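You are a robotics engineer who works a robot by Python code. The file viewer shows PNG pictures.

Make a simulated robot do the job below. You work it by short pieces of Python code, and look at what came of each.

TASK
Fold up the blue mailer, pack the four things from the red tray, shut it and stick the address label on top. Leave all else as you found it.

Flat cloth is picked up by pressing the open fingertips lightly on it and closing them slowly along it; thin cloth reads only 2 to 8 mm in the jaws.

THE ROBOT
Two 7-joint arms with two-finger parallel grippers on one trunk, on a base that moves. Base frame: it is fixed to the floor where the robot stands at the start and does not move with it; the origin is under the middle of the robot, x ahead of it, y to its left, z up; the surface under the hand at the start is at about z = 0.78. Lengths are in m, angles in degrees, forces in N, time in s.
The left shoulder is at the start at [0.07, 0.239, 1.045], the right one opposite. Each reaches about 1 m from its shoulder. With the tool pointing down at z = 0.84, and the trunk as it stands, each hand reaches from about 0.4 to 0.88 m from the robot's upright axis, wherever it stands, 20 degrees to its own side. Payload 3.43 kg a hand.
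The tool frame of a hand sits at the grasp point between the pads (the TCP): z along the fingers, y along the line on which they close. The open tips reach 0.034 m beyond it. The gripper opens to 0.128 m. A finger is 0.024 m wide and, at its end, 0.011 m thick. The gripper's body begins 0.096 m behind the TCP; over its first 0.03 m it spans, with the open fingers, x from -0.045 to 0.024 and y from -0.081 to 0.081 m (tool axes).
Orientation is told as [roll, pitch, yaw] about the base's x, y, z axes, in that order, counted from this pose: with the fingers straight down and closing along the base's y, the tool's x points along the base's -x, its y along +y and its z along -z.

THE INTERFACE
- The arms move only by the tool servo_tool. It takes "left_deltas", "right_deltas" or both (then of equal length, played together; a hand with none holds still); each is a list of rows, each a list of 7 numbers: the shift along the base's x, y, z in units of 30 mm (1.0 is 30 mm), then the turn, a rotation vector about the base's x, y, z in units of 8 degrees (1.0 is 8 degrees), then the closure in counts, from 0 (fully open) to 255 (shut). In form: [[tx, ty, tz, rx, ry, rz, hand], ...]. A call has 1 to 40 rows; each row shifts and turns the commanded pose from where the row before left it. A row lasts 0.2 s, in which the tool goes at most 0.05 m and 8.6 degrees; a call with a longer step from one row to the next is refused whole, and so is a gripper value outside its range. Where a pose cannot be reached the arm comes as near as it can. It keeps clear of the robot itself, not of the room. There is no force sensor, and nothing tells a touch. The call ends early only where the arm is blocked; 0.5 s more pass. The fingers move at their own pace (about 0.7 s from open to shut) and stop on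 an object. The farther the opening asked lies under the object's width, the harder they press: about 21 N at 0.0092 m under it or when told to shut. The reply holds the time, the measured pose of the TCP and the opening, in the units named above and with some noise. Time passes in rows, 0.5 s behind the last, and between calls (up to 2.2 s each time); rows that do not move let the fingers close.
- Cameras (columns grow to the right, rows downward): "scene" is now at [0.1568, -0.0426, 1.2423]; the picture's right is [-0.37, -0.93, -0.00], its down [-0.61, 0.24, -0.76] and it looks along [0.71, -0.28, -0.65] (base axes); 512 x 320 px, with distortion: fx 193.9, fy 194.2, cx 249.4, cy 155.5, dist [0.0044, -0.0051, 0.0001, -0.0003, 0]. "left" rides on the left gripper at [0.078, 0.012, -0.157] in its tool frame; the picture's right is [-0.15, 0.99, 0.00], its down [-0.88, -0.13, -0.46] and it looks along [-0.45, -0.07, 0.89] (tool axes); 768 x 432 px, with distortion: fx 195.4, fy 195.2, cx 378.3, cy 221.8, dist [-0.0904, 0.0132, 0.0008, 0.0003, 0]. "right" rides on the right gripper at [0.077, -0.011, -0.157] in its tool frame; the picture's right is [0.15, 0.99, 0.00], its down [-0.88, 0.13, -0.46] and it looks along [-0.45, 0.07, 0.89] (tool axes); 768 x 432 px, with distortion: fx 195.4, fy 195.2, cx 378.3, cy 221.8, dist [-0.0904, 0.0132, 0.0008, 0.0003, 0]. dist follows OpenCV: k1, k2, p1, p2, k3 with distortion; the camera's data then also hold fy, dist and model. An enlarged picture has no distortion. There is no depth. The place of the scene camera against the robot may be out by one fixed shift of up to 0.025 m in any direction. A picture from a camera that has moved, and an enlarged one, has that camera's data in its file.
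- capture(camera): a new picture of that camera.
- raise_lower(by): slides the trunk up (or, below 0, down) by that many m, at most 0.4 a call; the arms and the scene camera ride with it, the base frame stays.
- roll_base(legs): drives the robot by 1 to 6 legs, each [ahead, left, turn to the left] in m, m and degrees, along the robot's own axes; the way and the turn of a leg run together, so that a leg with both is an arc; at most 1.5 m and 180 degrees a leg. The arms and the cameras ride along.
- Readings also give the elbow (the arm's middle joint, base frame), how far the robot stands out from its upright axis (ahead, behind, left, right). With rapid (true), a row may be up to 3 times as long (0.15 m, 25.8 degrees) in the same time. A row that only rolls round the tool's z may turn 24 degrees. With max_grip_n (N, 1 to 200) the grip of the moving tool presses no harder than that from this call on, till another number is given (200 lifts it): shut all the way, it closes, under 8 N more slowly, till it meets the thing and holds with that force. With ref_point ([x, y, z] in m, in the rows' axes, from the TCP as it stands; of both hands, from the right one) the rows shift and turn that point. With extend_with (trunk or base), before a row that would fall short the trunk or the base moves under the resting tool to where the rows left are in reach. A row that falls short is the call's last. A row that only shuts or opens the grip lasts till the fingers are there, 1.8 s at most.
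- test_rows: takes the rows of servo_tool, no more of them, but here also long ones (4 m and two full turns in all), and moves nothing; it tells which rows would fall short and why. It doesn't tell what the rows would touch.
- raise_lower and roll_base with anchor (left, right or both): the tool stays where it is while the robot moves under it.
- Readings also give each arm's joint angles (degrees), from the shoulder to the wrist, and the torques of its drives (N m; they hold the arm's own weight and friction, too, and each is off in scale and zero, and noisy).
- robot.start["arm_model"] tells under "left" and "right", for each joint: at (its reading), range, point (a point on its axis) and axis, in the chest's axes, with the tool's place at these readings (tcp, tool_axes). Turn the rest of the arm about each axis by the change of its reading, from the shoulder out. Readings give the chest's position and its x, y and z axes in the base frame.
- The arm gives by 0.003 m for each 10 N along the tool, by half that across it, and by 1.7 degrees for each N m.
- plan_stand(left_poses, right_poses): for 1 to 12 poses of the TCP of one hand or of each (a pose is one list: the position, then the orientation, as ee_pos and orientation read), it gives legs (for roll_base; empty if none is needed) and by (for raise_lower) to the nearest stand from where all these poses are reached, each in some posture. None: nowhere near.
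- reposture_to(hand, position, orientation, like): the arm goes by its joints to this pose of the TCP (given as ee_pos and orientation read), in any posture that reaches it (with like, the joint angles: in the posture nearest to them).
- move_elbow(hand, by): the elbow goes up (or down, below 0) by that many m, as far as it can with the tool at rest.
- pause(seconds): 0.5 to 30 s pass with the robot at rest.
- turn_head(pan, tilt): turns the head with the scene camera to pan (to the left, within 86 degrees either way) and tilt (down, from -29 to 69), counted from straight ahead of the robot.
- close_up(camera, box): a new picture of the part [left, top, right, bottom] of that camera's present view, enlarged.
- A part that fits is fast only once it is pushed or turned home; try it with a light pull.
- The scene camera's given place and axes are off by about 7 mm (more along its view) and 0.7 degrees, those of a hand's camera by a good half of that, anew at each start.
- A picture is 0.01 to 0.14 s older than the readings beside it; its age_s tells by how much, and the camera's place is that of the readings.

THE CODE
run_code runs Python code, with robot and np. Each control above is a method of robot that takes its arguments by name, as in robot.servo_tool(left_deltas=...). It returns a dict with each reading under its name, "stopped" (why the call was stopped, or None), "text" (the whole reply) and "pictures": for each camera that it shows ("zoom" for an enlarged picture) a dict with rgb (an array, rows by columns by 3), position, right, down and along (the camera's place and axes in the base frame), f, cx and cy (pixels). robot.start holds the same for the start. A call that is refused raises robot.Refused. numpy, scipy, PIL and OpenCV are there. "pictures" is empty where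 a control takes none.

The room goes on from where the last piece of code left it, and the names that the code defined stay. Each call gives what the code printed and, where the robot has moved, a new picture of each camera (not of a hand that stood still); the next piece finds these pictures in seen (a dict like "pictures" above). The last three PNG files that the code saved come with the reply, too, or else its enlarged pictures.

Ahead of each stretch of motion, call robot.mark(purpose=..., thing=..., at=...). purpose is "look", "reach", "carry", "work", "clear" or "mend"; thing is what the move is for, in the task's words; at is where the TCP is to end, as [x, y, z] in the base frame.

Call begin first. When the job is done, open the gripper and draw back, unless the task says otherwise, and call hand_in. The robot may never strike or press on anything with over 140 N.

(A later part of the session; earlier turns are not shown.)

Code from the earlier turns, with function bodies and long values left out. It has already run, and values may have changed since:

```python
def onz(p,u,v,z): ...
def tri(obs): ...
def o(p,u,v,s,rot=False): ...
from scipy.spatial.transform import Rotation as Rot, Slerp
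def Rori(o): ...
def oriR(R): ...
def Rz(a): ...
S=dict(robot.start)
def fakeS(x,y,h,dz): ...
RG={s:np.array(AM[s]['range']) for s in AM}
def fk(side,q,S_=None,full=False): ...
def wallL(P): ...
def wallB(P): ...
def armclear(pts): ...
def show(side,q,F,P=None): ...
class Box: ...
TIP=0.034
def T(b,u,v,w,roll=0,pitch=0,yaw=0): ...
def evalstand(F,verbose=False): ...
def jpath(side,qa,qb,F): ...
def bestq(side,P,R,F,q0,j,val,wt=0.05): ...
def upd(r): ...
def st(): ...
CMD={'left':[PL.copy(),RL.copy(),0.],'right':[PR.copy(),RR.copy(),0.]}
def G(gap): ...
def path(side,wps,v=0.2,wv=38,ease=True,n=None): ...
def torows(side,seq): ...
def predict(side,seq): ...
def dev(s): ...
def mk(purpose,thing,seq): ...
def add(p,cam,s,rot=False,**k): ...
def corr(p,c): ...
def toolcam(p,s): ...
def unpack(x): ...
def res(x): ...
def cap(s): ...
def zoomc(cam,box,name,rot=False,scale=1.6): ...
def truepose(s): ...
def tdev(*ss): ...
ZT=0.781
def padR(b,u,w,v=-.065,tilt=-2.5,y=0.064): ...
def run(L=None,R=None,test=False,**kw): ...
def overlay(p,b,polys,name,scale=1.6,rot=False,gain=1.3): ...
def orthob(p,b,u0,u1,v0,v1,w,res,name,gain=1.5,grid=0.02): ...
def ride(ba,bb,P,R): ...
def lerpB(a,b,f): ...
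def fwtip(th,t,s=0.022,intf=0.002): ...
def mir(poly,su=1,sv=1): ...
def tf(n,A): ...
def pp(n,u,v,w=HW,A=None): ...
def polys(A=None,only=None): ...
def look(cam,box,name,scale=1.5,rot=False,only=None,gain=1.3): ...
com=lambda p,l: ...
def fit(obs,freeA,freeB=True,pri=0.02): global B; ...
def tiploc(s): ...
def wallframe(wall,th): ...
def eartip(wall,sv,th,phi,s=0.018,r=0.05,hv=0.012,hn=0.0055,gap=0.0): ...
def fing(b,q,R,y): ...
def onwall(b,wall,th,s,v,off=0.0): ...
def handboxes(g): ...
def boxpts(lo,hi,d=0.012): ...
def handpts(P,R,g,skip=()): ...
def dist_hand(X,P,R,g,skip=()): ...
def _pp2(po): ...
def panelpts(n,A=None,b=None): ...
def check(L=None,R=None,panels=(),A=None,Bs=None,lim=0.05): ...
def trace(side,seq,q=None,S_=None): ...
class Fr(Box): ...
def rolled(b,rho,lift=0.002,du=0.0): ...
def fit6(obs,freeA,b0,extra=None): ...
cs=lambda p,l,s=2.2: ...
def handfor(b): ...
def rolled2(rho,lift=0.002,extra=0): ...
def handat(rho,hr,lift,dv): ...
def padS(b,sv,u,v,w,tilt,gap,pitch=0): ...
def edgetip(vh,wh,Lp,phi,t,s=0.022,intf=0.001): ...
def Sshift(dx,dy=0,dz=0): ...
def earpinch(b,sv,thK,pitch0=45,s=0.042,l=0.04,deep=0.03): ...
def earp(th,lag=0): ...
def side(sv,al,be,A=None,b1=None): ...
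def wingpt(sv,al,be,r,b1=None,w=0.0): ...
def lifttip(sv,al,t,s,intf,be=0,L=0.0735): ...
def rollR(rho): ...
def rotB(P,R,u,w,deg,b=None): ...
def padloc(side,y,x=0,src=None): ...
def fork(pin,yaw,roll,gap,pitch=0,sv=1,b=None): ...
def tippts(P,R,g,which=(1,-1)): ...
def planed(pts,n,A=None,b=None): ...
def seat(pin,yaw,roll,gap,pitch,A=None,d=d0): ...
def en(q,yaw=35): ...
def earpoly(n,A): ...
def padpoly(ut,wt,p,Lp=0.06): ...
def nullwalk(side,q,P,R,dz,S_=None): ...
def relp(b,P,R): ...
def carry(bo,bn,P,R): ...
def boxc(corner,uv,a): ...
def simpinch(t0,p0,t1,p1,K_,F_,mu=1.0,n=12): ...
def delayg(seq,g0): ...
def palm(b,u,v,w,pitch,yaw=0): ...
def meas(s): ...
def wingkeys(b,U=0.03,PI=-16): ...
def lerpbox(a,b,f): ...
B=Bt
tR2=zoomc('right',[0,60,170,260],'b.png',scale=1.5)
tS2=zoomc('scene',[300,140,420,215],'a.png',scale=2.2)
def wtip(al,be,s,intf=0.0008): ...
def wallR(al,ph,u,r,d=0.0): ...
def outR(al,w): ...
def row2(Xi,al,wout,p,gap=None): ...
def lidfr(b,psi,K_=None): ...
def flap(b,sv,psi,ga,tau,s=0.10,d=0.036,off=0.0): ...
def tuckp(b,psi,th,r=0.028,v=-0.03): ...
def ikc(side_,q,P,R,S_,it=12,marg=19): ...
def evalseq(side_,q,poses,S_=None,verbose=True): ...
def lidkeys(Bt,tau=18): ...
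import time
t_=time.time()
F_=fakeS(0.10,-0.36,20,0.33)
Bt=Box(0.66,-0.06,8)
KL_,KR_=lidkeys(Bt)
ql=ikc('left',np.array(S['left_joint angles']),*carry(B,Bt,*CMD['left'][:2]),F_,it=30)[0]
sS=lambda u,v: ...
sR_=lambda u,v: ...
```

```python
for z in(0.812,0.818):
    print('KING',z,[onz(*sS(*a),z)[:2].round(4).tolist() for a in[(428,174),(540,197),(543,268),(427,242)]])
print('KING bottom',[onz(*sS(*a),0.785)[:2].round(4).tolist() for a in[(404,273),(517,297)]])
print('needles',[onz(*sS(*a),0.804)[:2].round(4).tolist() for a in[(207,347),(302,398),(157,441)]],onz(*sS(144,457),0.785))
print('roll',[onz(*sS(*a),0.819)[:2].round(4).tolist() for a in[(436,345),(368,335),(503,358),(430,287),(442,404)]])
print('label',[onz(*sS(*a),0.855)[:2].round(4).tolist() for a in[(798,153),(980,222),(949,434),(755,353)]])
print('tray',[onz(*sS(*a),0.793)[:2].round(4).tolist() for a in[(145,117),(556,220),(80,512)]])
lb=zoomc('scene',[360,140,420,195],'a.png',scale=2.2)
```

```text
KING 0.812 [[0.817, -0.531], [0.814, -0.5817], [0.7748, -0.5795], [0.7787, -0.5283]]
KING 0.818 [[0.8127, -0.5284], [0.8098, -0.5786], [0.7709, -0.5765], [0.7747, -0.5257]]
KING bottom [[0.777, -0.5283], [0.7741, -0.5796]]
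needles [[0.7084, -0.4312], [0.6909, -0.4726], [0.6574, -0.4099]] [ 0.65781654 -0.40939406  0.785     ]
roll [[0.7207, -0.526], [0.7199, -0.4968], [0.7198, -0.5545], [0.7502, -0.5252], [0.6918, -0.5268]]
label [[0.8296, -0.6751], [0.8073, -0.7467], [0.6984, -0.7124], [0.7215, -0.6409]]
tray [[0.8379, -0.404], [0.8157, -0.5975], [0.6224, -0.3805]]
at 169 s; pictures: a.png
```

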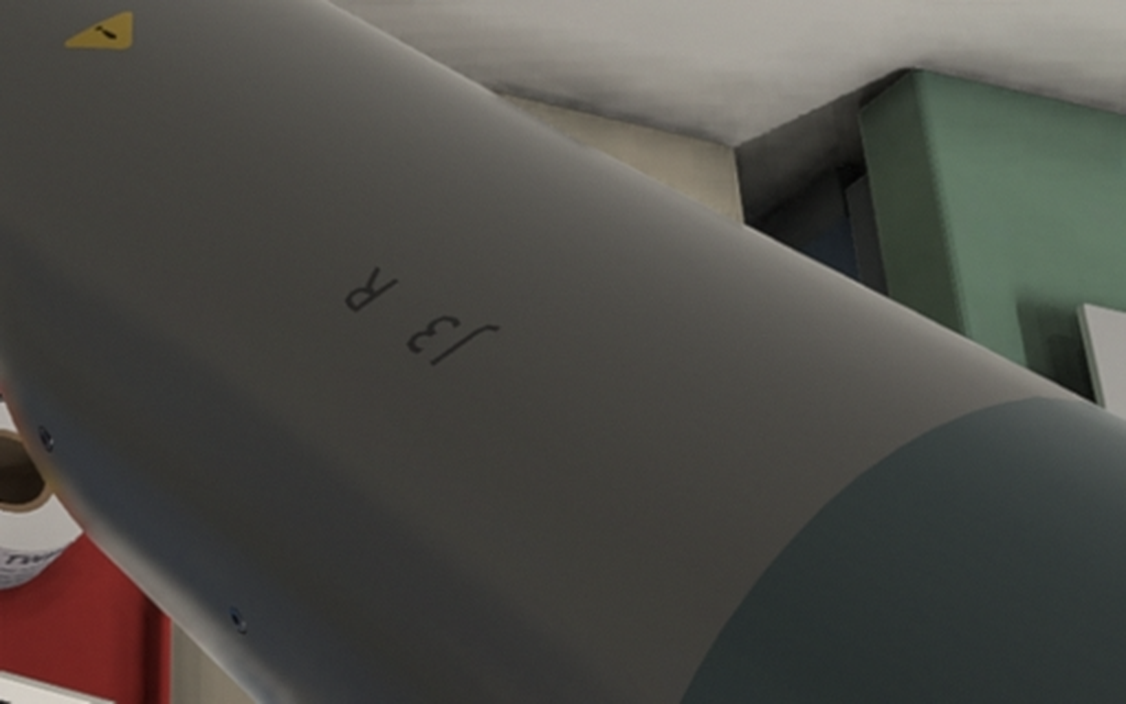

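```python
Bt=Box(0.66,-0.06,8)
base0=np.array([0.164,-0.226,8.0]);base1=np.array([0.10,-0.36,20.0])
def rideP(P,R,a,b): 
    Q=Rz(b[2]-a[2]);return np.r_[b[:2],0]+Q@(P-np.r_[a[:2],0]),Q@R
def Tw(x,y,z,yaw,pitch=0,roll=0): R=Rori([roll,pitch,yaw]);return np.array([x,y,z])-R[:,2]*TIP,R
Pn,Rn=rideP(*Tw(0.68,-0.44,0.915,67),base1,base0);print(Pn,oriR(Rn))
Rr=path('right',[(*T(B,0.045,-0.116,0.075,0,-44,0),G(0.026)),(*T(B,0.03,-0.125,0.112,0,-36,0),G(0.03)),(*T(B,0.015,-0.20,0.135,0,-24,8),G(0.045)),(Pn,Rn,G(0.078))],v=0.2,wv=36)
PL,RL,_=CMD['left'];n=len(Rr);print(n)
fB=[0,0,0,0.04,0.15,0.32,0.52,0.72,0.88,0.97,1,1]
Bs=[lerpbox(B,Bt,f) for f in fB];L=[(*carry(B,b,PL,RL),255) for b in Bs]
L[-1]=(L[-1][0],L[-1][1],G(0.018))
tl=tiploc('left');print(tl)
for du,dw,p in((0,0,-52),(-0.006,0.018,-51),(-0.018,0.045,-49),(-0.03,0.07,-47),(-0.038,0.082,-46)): L.append((*T(Bt,tl[0]+du,tl[1],tl[2]+dw,0,p,0),G(0.028)));Bs.append(Bt)
check(L,Rr,panels=('F','K','dR','dL','lid','tuck','oR','oL'),Bs=Bs,lim=0.04)
ok=run(L,Rr,test=True)
evalseq('right',np.array(S['right_joint angles']),[x[:2] for x in Rr[::3]+Rr[-1:]]);evalseq('left',np.array(S['left_joint angles']),[x[:2] for x in L[::4]+L[-1:]])
d=Rz(-base0[2])@np.r_[base1[:2]-base0[:2],0];print('leg',d)
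print(rideP(*L[-1][:2],base0,base1)[0],Bt.loc(rideP(*L[-1][:2],base0,base1)[0]))
```

```text
[ 0.71469267 -0.42484059  0.949     ] [ 0.  0. 55.]
13
[0.0586 0.1154 0.0249]
{'L-table(body)': (0.036, 0, ''), 'L-F': (0.025, 12, 'body'), 'L-K': (0.015, 12, 'tip'), 'L-dL': (0.036, 13, 'tip'), 'L-lid': (0.034, 13, 'tip'), 'L-oL': (-0.002, 10, 'tip'), 'R-K': (0.025, 0, 'tip'), 'R-dR': (0.034, 0, 'tip'), 'R-lid': (0.032, 0, 'tip'), 'R-oR': (0.011, 0, 'fin')}
 pred left [  4.  31. -37. 128.  -6. -77.  48.] elb [0.21 0.24 1.  ] min wall,card [0.068 0.335] err 0.0
 pred right [  92.   47. -125.  112.   77.  -59.   22.] elb [ 0.62 -0.69  1.37] min wall,card [0.412 0.056] err 0.0
17 rows: every row is in reach
   r [  61    2 -120  100    7  -85  114] elb [ 0.62 -0.38  1.15] wr [ 0.49 -0.11  1.01] clr [ 0.41  0.06 24.87 -0.  ] hand wall 0.32 tab 0.04
   r [  73   11 -112  115   34  -82  102] elb [ 0.67 -0.44  1.24] wr [ 0.54 -0.14  1.14] clr [ 0.45  0.13 29.28 -0.  ] hand wall 0.32 tab 0.12
   r [  82   26 -115  120   49  -69   81] elb [ 0.67 -0.55  1.3 ] wr [ 0.61 -0.24  1.17] clr [ 0.54  0.14 24.27 -0.  ] hand wall 0.27 tab 0.13
   r [  89   38 -123  118   64  -58   51] elb [ 0.65 -0.64  1.35] wr [ 0.67 -0.35  1.18] clr [ 0.64  0.14 24.19 -0.  ] hand wall 0.22 tab 0.13
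   r [  94   45 -129  112   79  -56   22] elb [ 0.62 -0.69  1.38] wr [ 0.71 -0.42  1.19] clr [ 0.71  0.18 18.47 -0.  ] hand wall 0.17 tab 0.13
   r [  94   45 -128  112   79  -56   22] elb [ 0.62 -0.69  1.38] wr [ 0.71 -0.42  1.19] clr [ 0.71  0.18 18.72 -0.  ] hand wall 0.17 tab 0.13
   l [-13  37 -28 117 -20 -55  63] elb [0.11 0.26 1.02] wr [0.41 0.11 0.97] clr [ 0.07  0.42 27.43 -0.  ] hand wall 0.13 tab 0.02
   l [-10  36 -29 116 -20 -55  62] elb [0.12 0.25 1.02] wr [0.42 0.1  0.97] clr [ 0.08  0.41 28.1  -0.  ] hand wall 0.14 tab 0.02
   l [  0  29 -37 111 -17 -56  55] elb [0.19 0.22 0.99] wr [0.48 0.04 0.97] clr [ 0.1   0.34 33.14 -0.  ] hand wall 0.20 tab 0.02
   l [  1  28 -38 110 -17 -56  54] elb [0.2  0.21 0.99] wr [0.49 0.03 0.97] clr [ 0.11  0.33 34.25 -0.  ] hand wall 0.21 tab 0.02
   l [  4  31 -37 127  -6 -77  48] elb [0.22 0.24 1.  ] wr [0.47 0.03 1.08] clr [ 0.08  0.35 16.84 -0.  ] hand wall 0.22 tab 0.10
   l [  4  31 -37 127  -6 -77  48] elb [0.22 0.24 1.  ] wr [0.47 0.03 1.08] clr [ 0.08  0.35 16.84 -0.  ] hand wall 0.22 tab 0.10
leg [-0.08202635 -0.12378884  0.        ]
[0.50755383 0.01261787 0.91151838] [-0.14085612  0.09312756  0.13051838]
at 169 s; pictures: scene
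```

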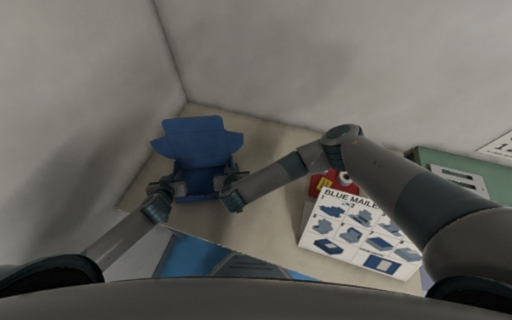

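```python
mk('reach','sewing needles from the red tray',Rr)
run(L,Rr);B=Bt
robot.mark(purpose='reach',thing='sewing needles from the red tray',at=[0.68,-0.44,0.949])
r=upd(robot.roll_base(legs=[[-0.0947,-0.1147,12]]));st()
for s in('left','right'): CMD[s]=[*meas(s),CMD[s][2]]
pS=look('scene',[150,90,310,210],'a.png',scale=2.2,gain=1.6)
tR3=zoomc('right',[200,40,600,330],'b.png',scale=1.5)
pL=look('left',[200,60,560,330],'c.png',gain=1.6)
```

```text
left at [0.6409, 0.0541, 0.9104] dev mm [ 0.8  0.4 -1.1] rot [ 0.  -0.2 -0.2] gap 0.0277 q [3, 32, -37, 128, -6, -76, 48] elb [0.21 0.24 1.  ]
right at [0.7142, -0.4254, 0.9495] dev mm [-0.5 -0.6  0.5] rot [0.4 0.2 0.2] gap 0.0775 q [92, 47, -124, 112, 78, -59, 22] elb [ 0.62 -0.7   1.37]
left [0.5109, 0.0167, 0.9106] [-0.2, -46.2, 19.9] gap 0.0277 q [3.1, 31.8, -36.8, 127.5, -5.8, -75.8, 47.9] elb [0.0538, 0.1055, 1.0008]
right [0.6825, -0.435, 0.9497] [0.2, 0.0, 67.1] gap 0.0775 q [91.9, 46.8, -124.4, 112.6, 77.2, -59.1, 22.2] elb [0.6401, -0.7207, 1.3638]
t 175.8 base [0.0976, -0.3521, 20.3] chest [0.1029, -0.3537, 1.3735]
at 176 s; pictures: scene, right, left, a.png, b.png, c.png
```

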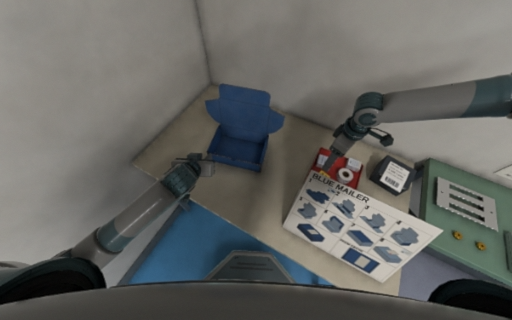

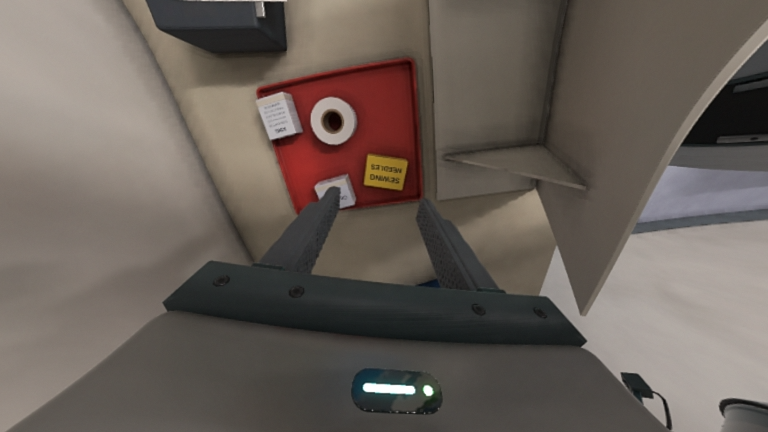

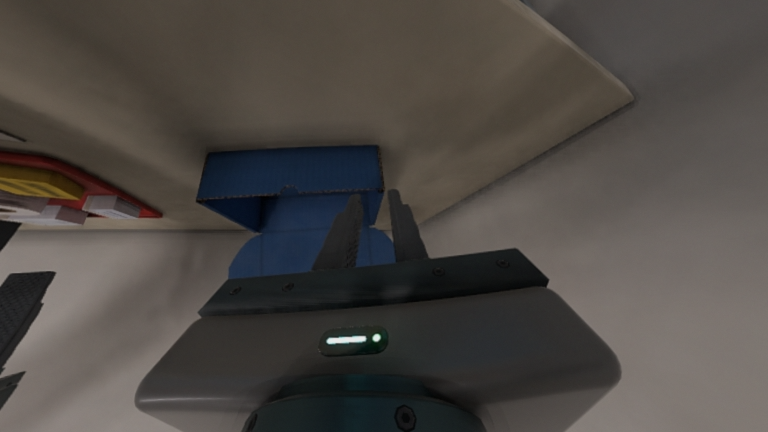

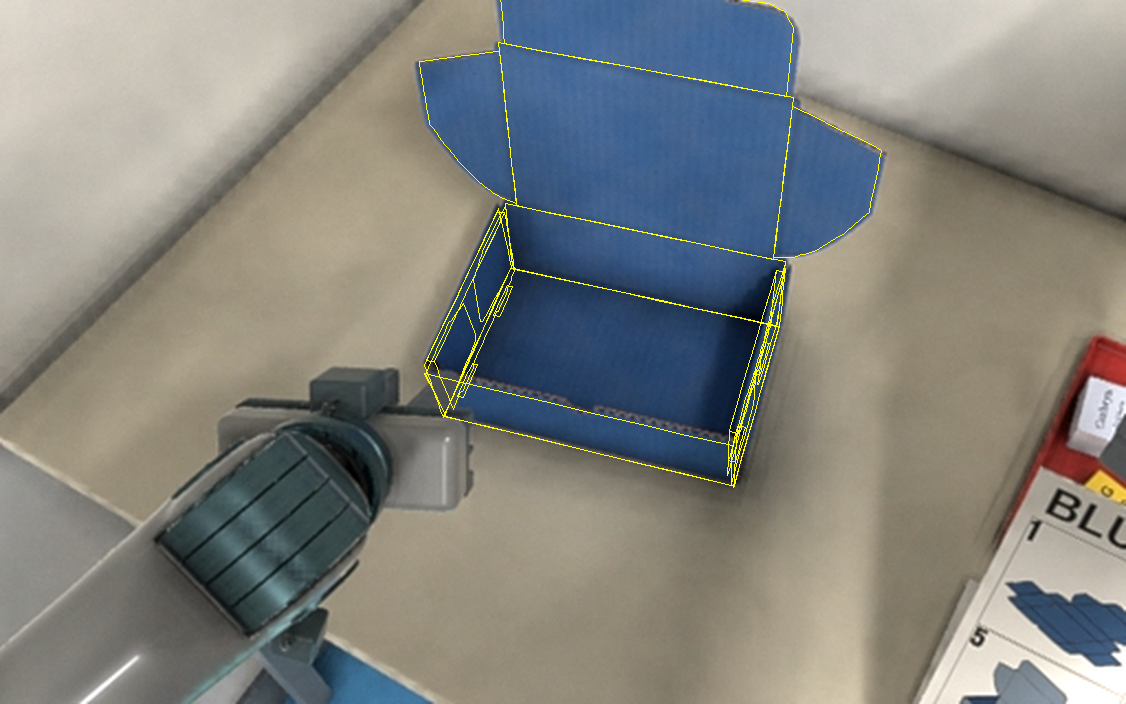

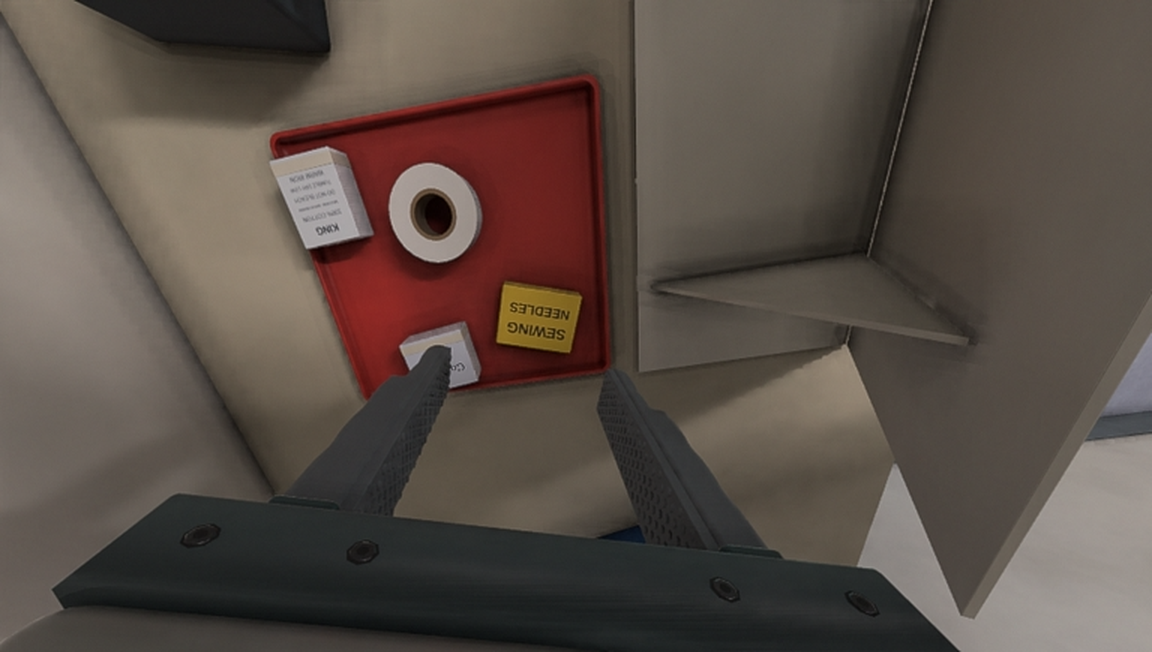

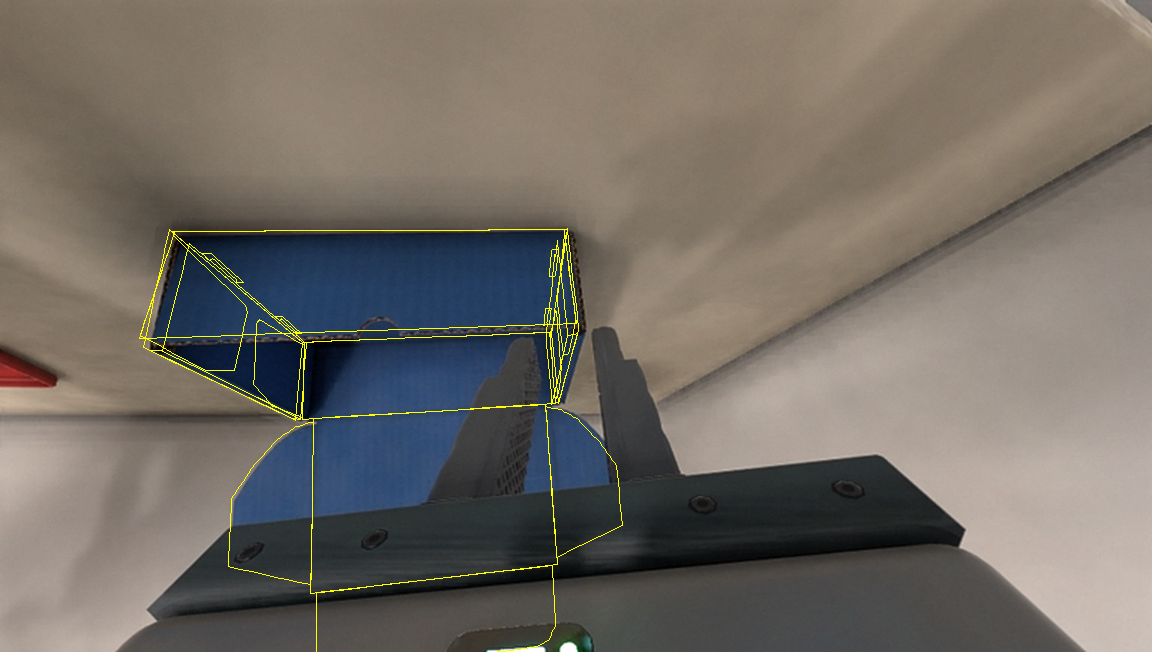

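```python
tR4=zoomc('right',[245,75,425,215],'b.png',scale=1.5)
tS3=zoomc('scene',[300,135,430,215],'c.png',scale=2.2)
pS=look('scene',[205,130,275,178],'a.png',scale=2.2,gain=2.8,only=['F'])
```

```text
at 176 s; pictures: b.png, c.png, a.png
```

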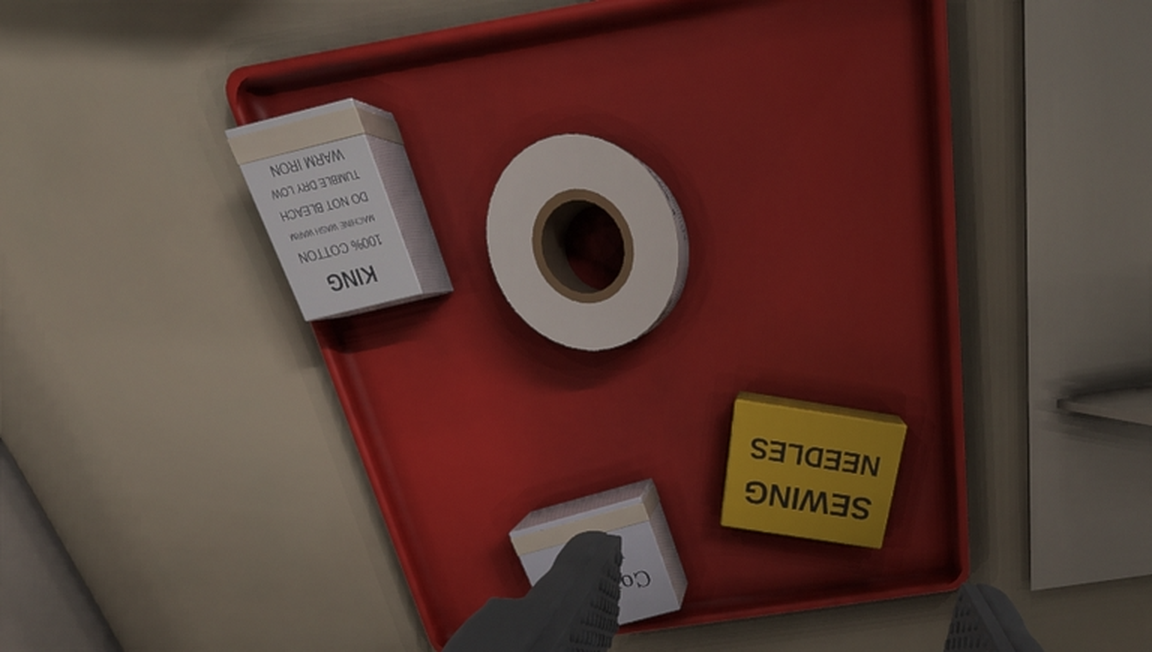

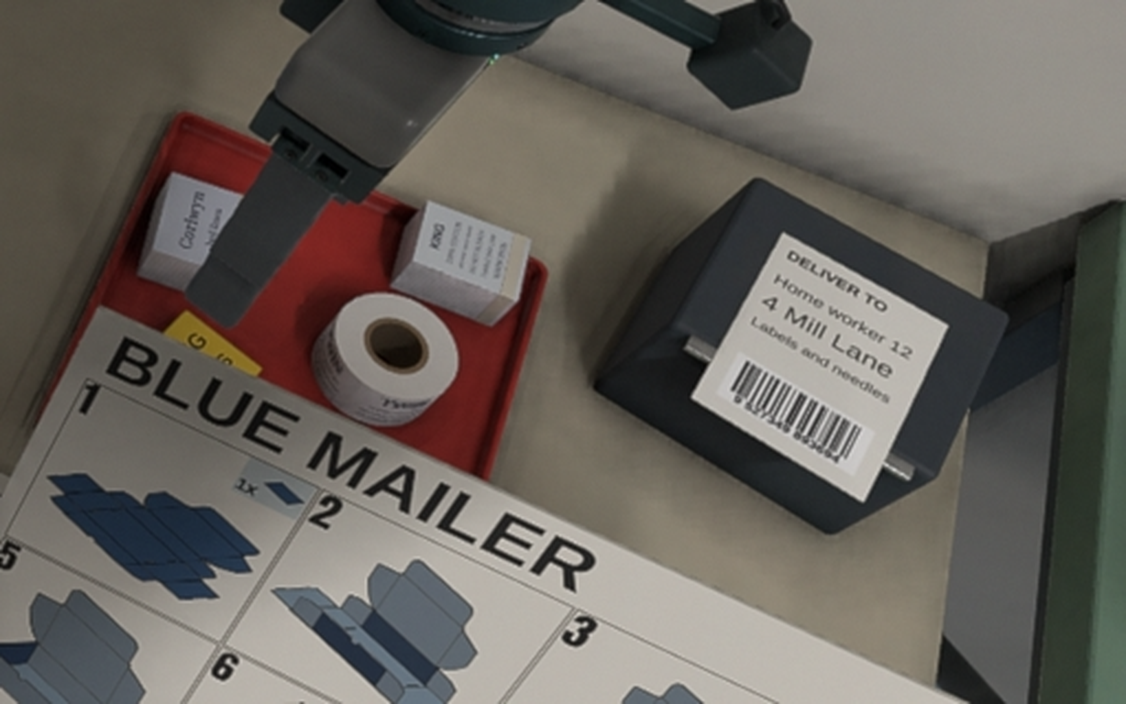

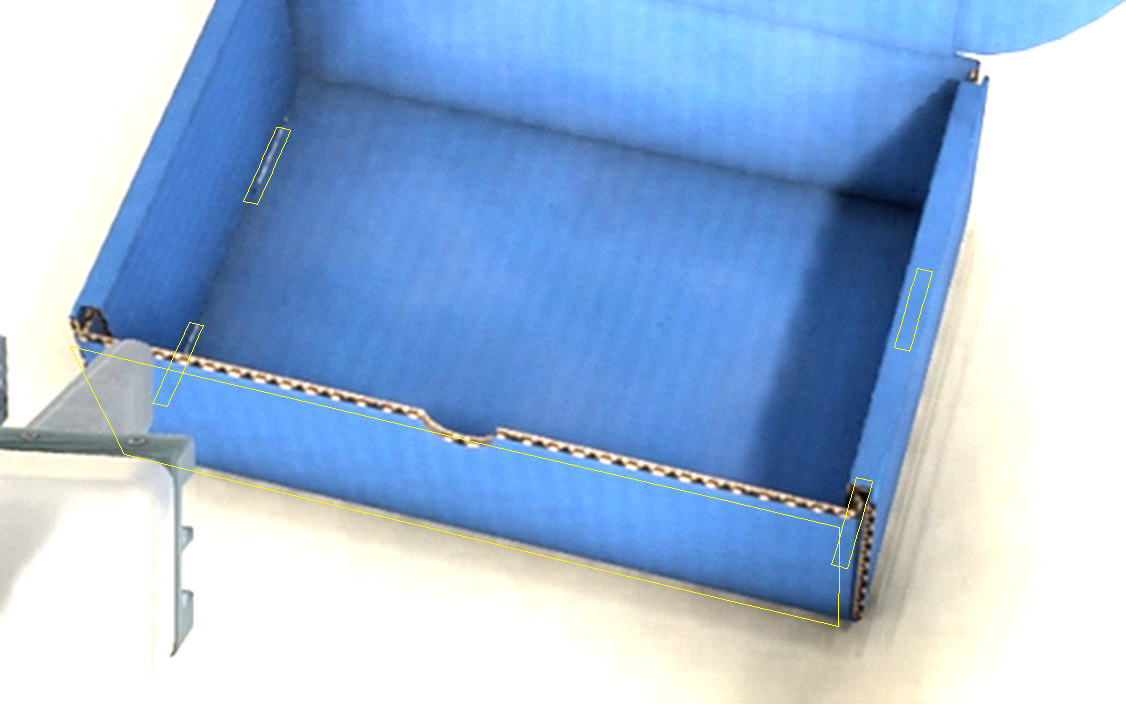

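```python
sS=lambda u,v:o(tS3,u,v,2.2);sR_=lambda u,v:o(tR4,u,v,1.5)
for nm,a,b in[('K',(428,199),(305,321)),('K',(531,239),(225,131)),('K',(518,301),(352,98)),('K',(412,259),(421,296)),('roll',(397,346),(583,245)),('N',(186,311),(721,525)),('N',(262,368),(737,399))]:
    X,e=tri([sS(*a),sR_(*b)]);print(nm,X.round(4),round(e[0],4))
N=np.array([onz(*sR_(*a),0.8045) for a in[(737,399),(906,426),(881,548),(721,525)]]);print(N.round(4),N.mean(0),np.degrees(np.arctan2(*(N[0]-N[1]+N[3]-N[2])[[1,0]])),np.linalg.norm(N[0]-N[1]),np.linalg.norm(N[1]-N[2]))
C_=np.array([onz(*sR_(*a),0.812) for a in[(510,532),(641,497),(680,609)]]);print(C_.round(4),(C_[0]+C_[2])/2)
K_=np.array([onz(*sR_(*a),0.815) for a in[(225,131),(352,98),(421,296),(305,321)]]);print(K_.round(4),K_.mean(0))
print(onz(*sR_(583,245),0.819),onz(*sR_(453,290),0.785))
obs=com(pL,[((170,233),'base',(-0.0765,-0.1175)),((570,233),'base',(-0.0765,0.1175)),((150,348),'F',(-0.1495,-0.1155)),((578,330),'F',(-0.1495,0.1155)),((300,419),'K',(0.1495,-0.1155))])
obs+=cs(pS,[((80,335),'F',(-0.1495,0.1155)),((850,514),'F',(-0.1495,-0.1155)),((855,618),'base',(-0.0765,-0.1175)),((975,62),'K',(0.1495,-0.1155))])
fit(obs,['F','K'])
```

```text
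K [ 0.8109 -0.5296  0.8196] 0.0005
K [ 0.8093 -0.581   0.8164] 0.0008
K [ 0.7706 -0.5793  0.8154] 0.0011
K [ 0.7733 -0.5275  0.8178] 0.0011
roll [ 0.7198 -0.5277  0.8189] 0.0011
N [ 0.7057 -0.432   0.8091] 0.0012
N [ 0.6881 -0.4723  0.8101] 0.0011
[[ 0.6891 -0.4707  0.8045]
 [ 0.635  -0.4471  0.8045]
 [ 0.6522 -0.4063  0.8045]
 [ 0.7071 -0.4298  0.8045]] [ 0.67086186 -0.43846879  0.8045    ] -23.378908627716385 0.05906318178371324 0.04433623851387044
[[ 0.7799 -0.4487  0.812 ]
 [ 0.7303 -0.4487  0.812 ]
 [ 0.7302 -0.4048  0.812 ]] [ 0.75501835 -0.42677799  0.812     ]
[[ 0.8103 -0.5806  0.815 ]
 [ 0.7711 -0.5783  0.815 ]
 [ 0.775  -0.5268  0.815 ]
 [ 0.8137 -0.5296  0.815 ]] [ 0.79252318 -0.55381581  0.815     ]
[ 0.72023174 -0.52674193  0.819     ] [ 0.77534262 -0.52765263  0.785     ]
B [ 0.6627 -0.0602] 8.03 {'F': 86.9, 'K': 84.0} res mm [1.6 3.  2.4 2.7 1.9 1.2 1.2 2.  1.2]
at 176 s; pictures: none, as the robot has not moved
```

```python
print('rim',tri([sS(545,265),sR_(232,75)]),onz(*sR_(945,500),0.793),onz(*sR_(962,500),0.793))
Nc=(0.6712,-0.4387);Ny=66.6;ZN=0.7935
Rr=path('right',[(*Tw(Nc[0]+0.003,Nc[1],0.84,Ny),G(0.074)),(*Tw(*Nc,ZN,Ny),G(0.074))],v=0.16)
Rr=[(p,R,G(0.074)) for p,R,g in Rr]
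Rr+=[Rr[-1],(Rr[-1][0],Rr[-1][1],G(0.045))]
check(None,Rr,lim=0.08)
if run(None,Rr,test=True):
    mk('reach','sewing needles from the red tray',Rr);run(None,Rr)
```

```text
rim (array([ 0.80737097, -0.59543591,  0.80203511]), [0.0001664698085227303, 0.0001664698085225855]) [ 0.62475541 -0.41447033  0.793     ] [ 0.61858498 -0.41283783  0.793     ]
{'R-card': (0.043, 2, 'body'), 'R-table(body)': (0.046, 4, '')}
 pred right [  79.   42. -127.  103.   68.  -50.   25.] elb [ 0.65 -0.69  1.29] min wall,card [0.726 0.079] err 0.0
7 rows: every row is in reach
right at [0.6692, -0.4389, 0.8253] dev mm [-2.  -0.2 -2.2] rot [ 0.1 -0.2 -0. ] gap 0.0589 q [76, 43, -123, 103, 66, -52, 24] elb [ 0.64 -0.7   1.28]
at 178 s; pictures: scene, right
```

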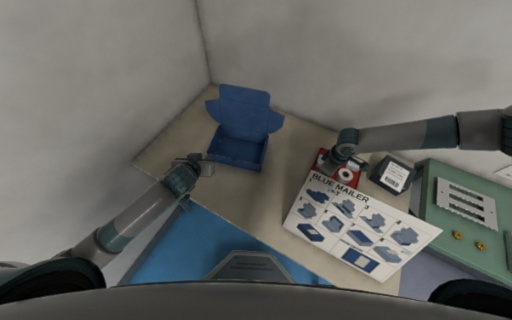

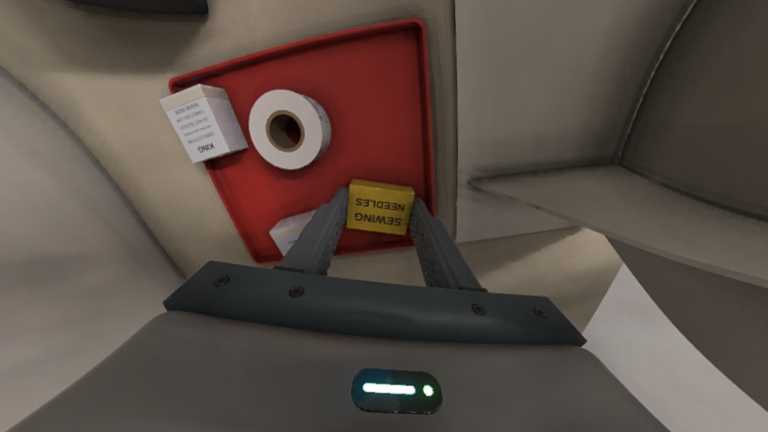

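```python
tR5=zoomc('right',[150,0,460,280],'b.png',scale=1.5)
def carrypath(src,yaw0,u,v,yaw1,zp,g,zhi=0.895):
    dst=B.P(u,v,0);via=B.P(min(u,0.0),-0.16,0);ym=lambda f:yaw0+(yaw1-yaw0)*f
    mid=(src[0]+(via[0]-src[0])*0.3,src[1]+(via[1]-src[1])*0.3)
    pre=B.P(u*0.8 if u>0 else u,v-0.022,0)
    W=[(*Tw(src[0],src[1]+0.002,zp+0.04,yaw0),g),(*Tw(*mid,zhi-0.008,ym(0.2)),g),(*Tw(via[0],via[1],zhi+0.004,ym(0.7)),g),(*Tw(pre[0],pre[1],zhi-0.012,ym(0.97)),g),(*Tw(dst[0],dst[1],zp+0.045,yaw1),g),(*Tw(dst[0],dst[1],zp,yaw1),g)]
    return path('right',W,v=0.23,wv=38)
Rr=carrypath(Nc,Ny,-0.018,0.045,B.a+90,ZN-0.0005,CMD['right'][2])
Rr+=[Rr[-1],(Rr[-1][0],Rr[-1][1],G(0.069))]
check(None,[(p,R,G(0.06)) for p,R,g in Rr],panels=('F','K','dR','lid','tuck','oR','oL'),lim=0.05)
run(None,Rr,test=True)
```

```text
{'L-R': (0.022, 13, 'body'), 'R-card': (0.033, 2, 'body'), 'R-table(body)': (0.046, 13, ''), 'R-F': (0.014, 15, 'fin'), 'R-dR': (0.044, 7, 'body'), 'R-lid': (0.028, 13, 'body'), 'R-tuck': (0.036, 8, 'body'), 'R-oR': (0.038, 7, 'tip')}
 pred right [  70.  -12. -113.   46.   88.  -63.  -15.] elb [ 0.57 -0.31  1.22] min wall,card [0.313 0.09 ] err 0.0
16 rows: every row is in reach
at 178 s; pictures: scene, b.png
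```

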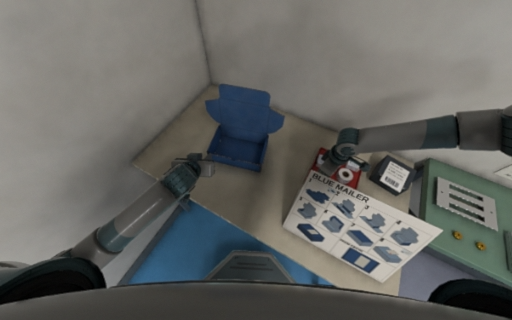

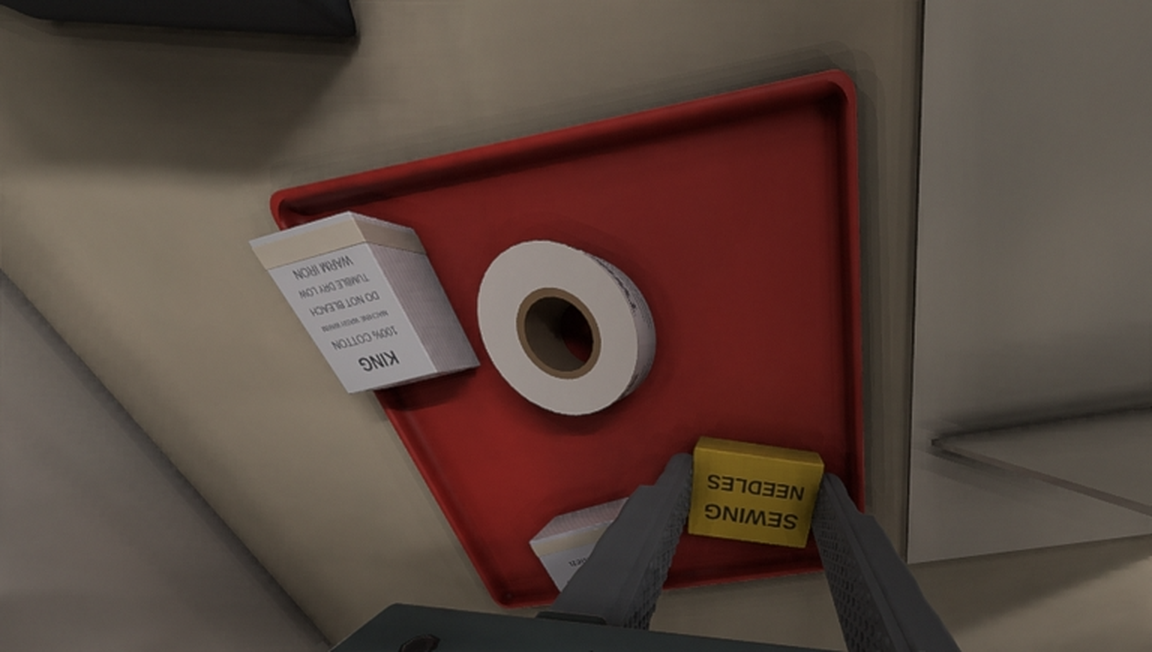

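```python
print('rim',tri([o(tR5,850,76,1.5),o(tR3,596,78,1.5)]),tri([o(tR5,273,195,1.5),o(tR3,272,135,1.5)]))
Rr=carrypath(Nc,Ny,-0.018,0.042,B.a+90,ZN-0.0005,CMD['right'][2])
Rr+=[Rr[-1]]
mk('carry','sewing needles',Rr);run(None,Rr)
print(B.loc(meas('right')[0]+meas('right')[1][:,2]*TIP))
pR=look('right',[230,60,560,300],'b.png',gain=1.8,only=['base','F','K'])
```

```text
rim (array([ 0.6002371 , -0.57329771,  0.79202666]), [0.0003129864561817547, 0.00031298645618176143]) (array([ 0.81236534, -0.59924117,  0.79169086]), [9.056576472831241e-05, 9.05657647283073e-05])
right at [0.6412, -0.0225, 0.8249] dev mm [ 2.2 -1.3 -2.1] rot [ 0.1 -0.2  0.2] gap 0.0589 q [69, -11, -112, 47, 86, -63, -15] elb [ 0.57 -0.32  1.22]
[-0.01593106  0.0404424   0.00990026]
at 182 s; pictures: scene, right, b.png
```

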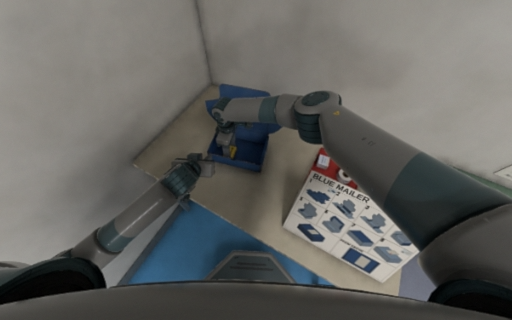

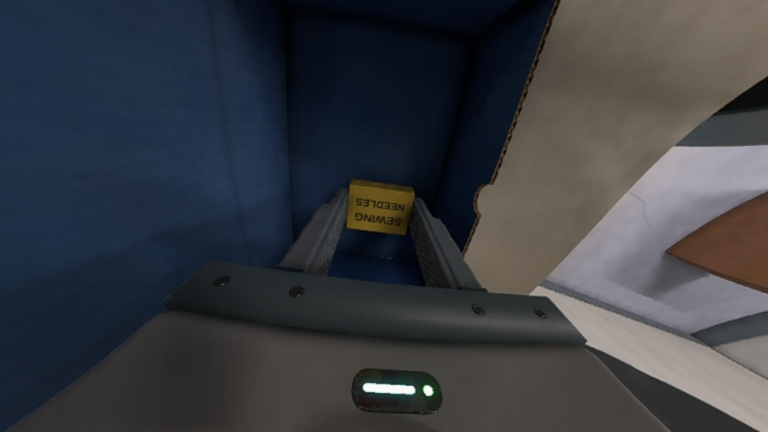

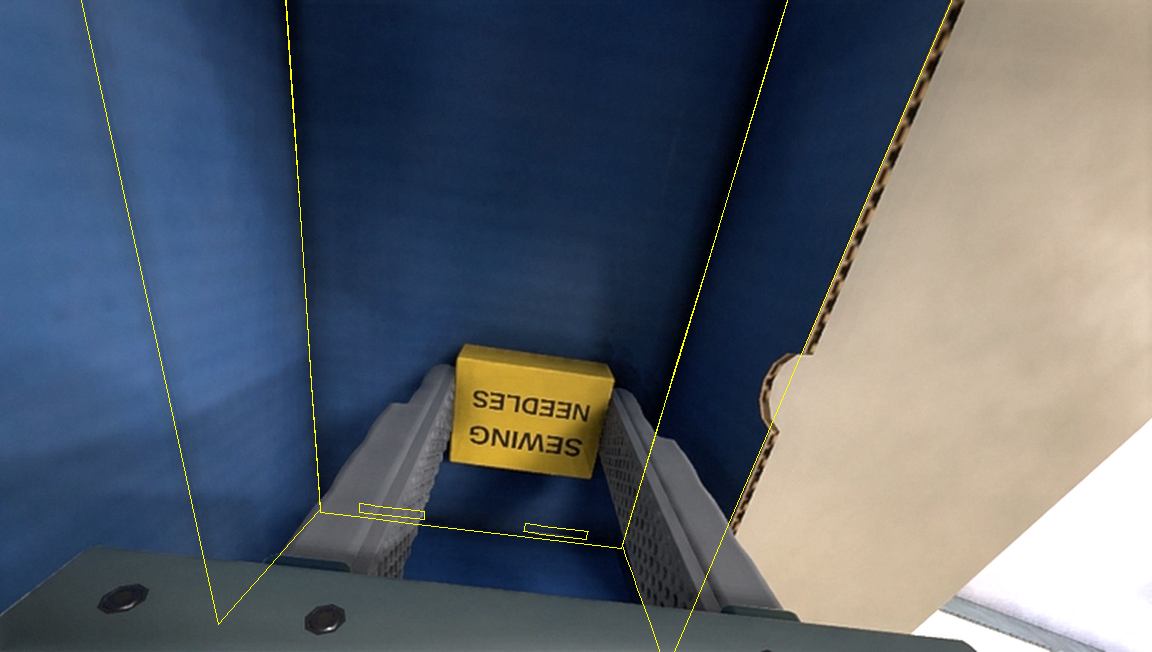

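```python
Cc=(0.7555,-0.4272);ZC=0.7925
def leave(g_open,dst,yaw1,zend,g1,zhi=0.89):
    P,R,_=CMD['right'];tip=P+R[:,2]*TIP;y0=oriR(R)[2];l=B.loc(tip);ym=lambda f:y0+(yaw1-y0)*f
    a=B.P(min(l[0],0.02)*0.9,l[1]-0.025,0);via=B.P(min(l[0],0.0),-0.19,0)
    W=[(*Tw(tip[0],tip[1],tip[2]+0.045,y0),g_open),(*Tw(a[0],a[1],zhi-0.012,ym(0.03)),g_open),(*Tw(via[0],via[1],zhi,ym(0.35)),g1),(*Tw(dst[0]*0.85+via[0]*0.15,dst[1]*0.85+via[1]*0.15,zhi-0.015,ym(0.95)),g1),(*Tw(*dst,zend,yaw1),g1)]
    return [(P,R,g_open)]+path('right',W,v=0.23,wv=38)
def opened(seq,g): return seq
g_keep=CMD['right'][2];CMD['right'][2]=G(0.069)
Rr=leave(G(0.069),Cc,90,0.845,G(0.066))
CMD['right'][2]=g_keep
check(None,Rr,panels=('F','K','dR','lid','tuck','oR','oL'),lim=0.05)
if run(None,Rr,test=True):
    mk('reach','Corlwyn label stack from the red tray',Rr);run(None,Rr)
    tR6=zoomc('right',[250,60,520,290],'b.png',scale=1.5)
```

```text
{'L-R': (0.023, 0, 'body'), 'R-table(body)': (0.046, 0, ''), 'R-F': (0.009, 0, 'fin'), 'R-K': (0.047, 0, 'fin'), 'R-dR': (0.039, 5, 'body'), 'R-lid': (0.028, 0, 'body'), 'R-tuck': (0.035, 3, 'body'), 'R-oR': (0.029, 6, 'tip')}
 pred right [  81.   42. -118.   92.   81.  -56.  -15.] elb [ 0.65 -0.69  1.31] min wall,card [0.314 0.14 ] err 0.0
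14 rows: every row is in reach
right at [0.7557, -0.4307, 0.8759] dev mm [ 0.2 -3.5 -3.1] rot [-0.  -0.2  0. ] gap 0.0664 q [82, 42, -120, 92, 81, -55, -14] elb [ 0.65 -0.69  1.31]
at 186 s; pictures: scene, right, b.png
```

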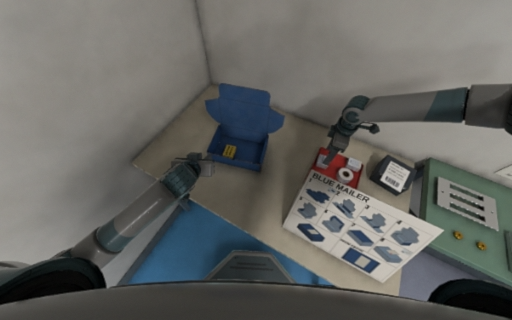

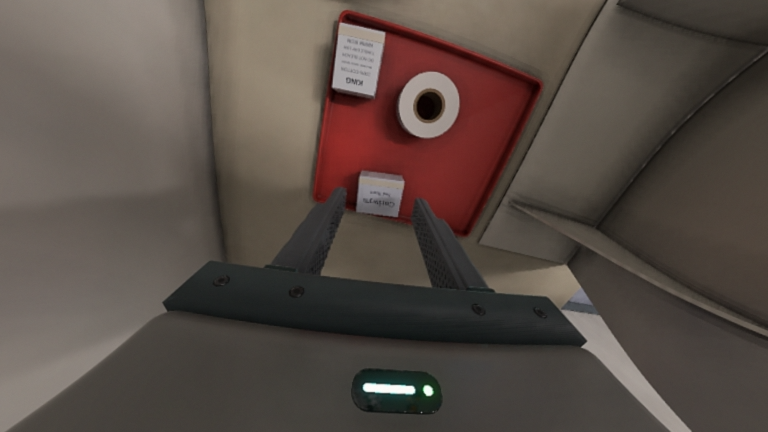

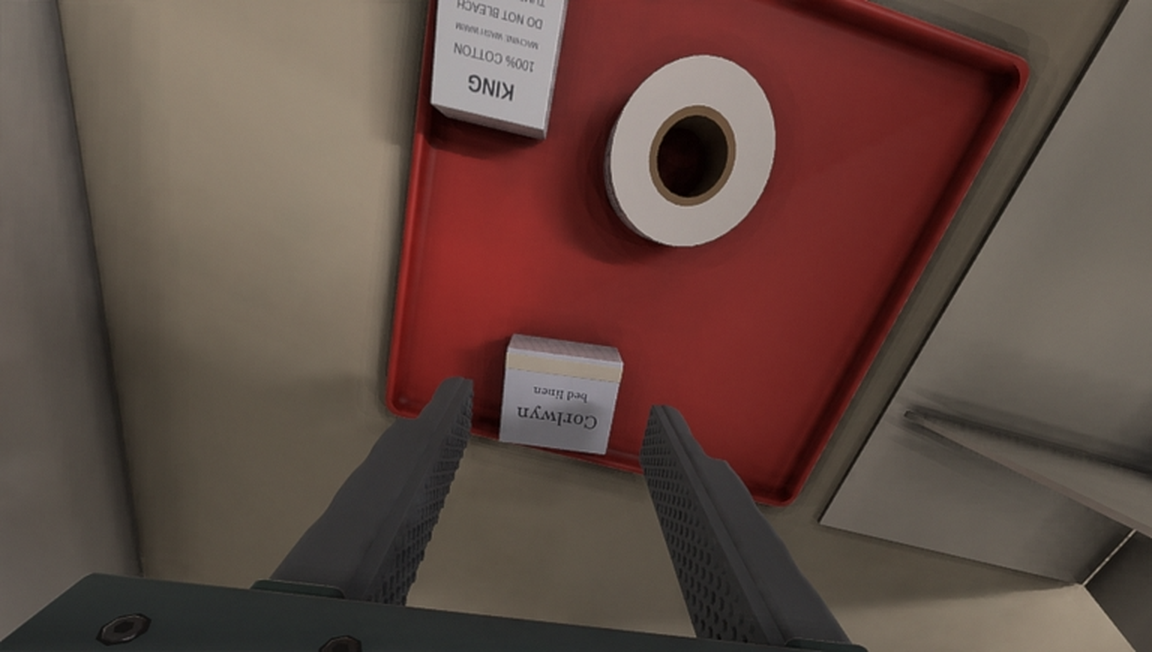

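```python
CMD['right'][0]=CMD['right'][0]+np.array([0,-0.002,-0.0025])
C_=np.array([onz(*o(tR6,*a,1.5),0.812) for a in[(508,349),(623,361),(606,454),(498,441)]]);print(C_.round(4),C_.mean(0))
Cc=tuple(C_.mean(0)[:2]);ZC=0.791
Rr=path('right',[(*Tw(*Cc,ZC,90),G(0.066))],v=0.11)
Rr+=[(Rr[-1][0],Rr[-1][1],G(0.036))]
mk('reach','Corlwyn label stack from the red tray',Rr);run(None,Rr)
Rr=carrypath(Cc,90,0.041,0.042,B.a,ZC-0.0007,CMD['right'][2]);Rr+=[Rr[-1]]
check(None,[(p,R,G(0.06)) for p,R,g in Rr],panels=('F','K','dR','lid','tuck','oR','oL'),lim=0.05)
ok=run(None,Rr,test=True)
print(trace('right',Rr[-6:]))
```

```text
[[ 0.7805 -0.4473  0.812 ]
 [ 0.7309 -0.4493  0.812 ]
 [ 0.7299 -0.4045  0.812 ]
 [ 0.7809 -0.4038  0.812 ]] [ 0.75554992 -0.42623164  0.812     ]
right at [0.7538, -0.4264, 0.826] dev mm [-1.7 -0.2  1. ] rot [-0.  -0.1  0. ] gap 0.0465 q [78, 39, -121, 87, 80, -51, -15] elb [ 0.65 -0.67  1.28]
{'R-table(body)': (0.043, 15, ''), 'R-K': (0.024, 15, 'tip'), 'R-dR': (0.038, 11, 'body'), 'R-lid': (0.014, 16, 'flange'), 'R-tuck': (0.017, 16, 'flange'), 'R-oR': (0.034, 10, 'tip'), 'R-oL': (0.028, 14, 'fin')}
 pred right [  65.  -22. -107.   13.   91.  -66.   50.] elb [ 0.5  -0.26  1.2 ] min wall,card [0.301 0.151] err 0.0001
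17 rows: every row is in reach
0 [  79    3 -108   67   87  -69   69] [ 0.637 -0.401  1.282] [0.379 0.193] 0.0
1 [  77   -4 -107   55   89  -70   70] [ 0.613 -0.354  1.272] [0.335 0.192] 0.0
2 [  73  -11 -107   41   89  -69   65] [ 0.579 -0.314  1.245] [0.309 0.17 ] 0.0
3 [  68  -18 -106   23   90  -67   56] [ 0.533 -0.277  1.213] [0.3   0.151] 0.0
4 [  64  -23 -106    8   91  -66   47] [ 0.497 -0.253  1.197] [0.308 0.153] 0.01
5 [  64  -23 -106    8   91  -66   47] [ 0.497 -0.253  1.197] [0.308 0.153] 0.01
[  63.95281782  -23.         -105.50870976    8.33482182   90.80840499  -65.55229728   47.28247422]
at 188 s; pictures: scene, right
```

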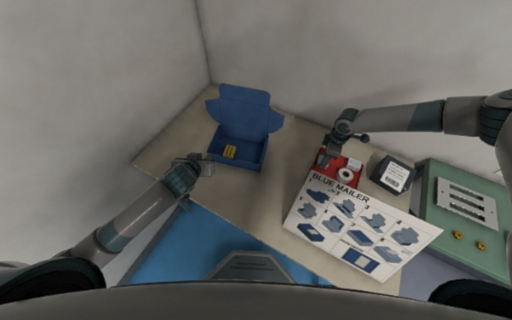

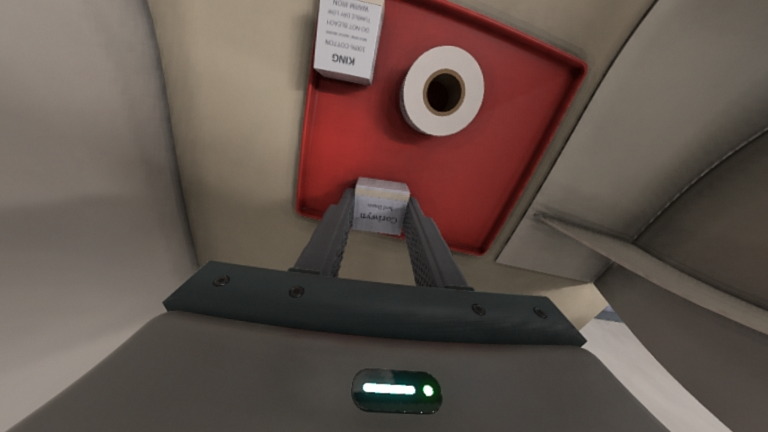

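```python
Rr=carrypath(Cc,90,0.040,0.019,B.a,ZC-0.0002,CMD['right'][2]);Rr+=[Rr[-1]]
check(None,[(p,R,G(0.06)) for p,R,g in Rr],panels=('F','K','dR','lid','tuck','oR','oL'),lim=0.05)
if run(None,Rr,test=True):
    mk('carry','Corlwyn label stack',Rr);run(None,Rr)
    print(B.loc(meas('right')[0]+meas('right')[1][:,2]*TIP))
    pR=look('right',[230,60,560,300],'b.png',gain=1.8,only=['base','F','K'])
```

```text
{'R-table(body)': (0.044, 16, ''), 'R-K': (0.025, 15, 'tip'), 'R-dR': (0.039, 12, 'body'), 'R-lid': (0.015, 16, 'flange'), 'R-tuck': (0.018, 16, 'flange'), 'R-oR': (0.035, 10, 'tip')}
 pred right [  68.  -12. -108.   33.   89.  -65.   61.] elb [ 0.56 -0.31  1.21] min wall,card [0.323 0.133] err 0.0
17 rows: every row is in reach
right at [0.7001, -0.0327, 0.8266] dev mm [0.4 3.1 1.8] rot [0.1 0.  0.2] gap 0.0459 q [68, -12, -107, 33, 88, -65, 61] elb [ 0.56 -0.31  1.21]
[0.04084702 0.02211154 0.01160005]
at 192 s; pictures: scene, right, b.png
```

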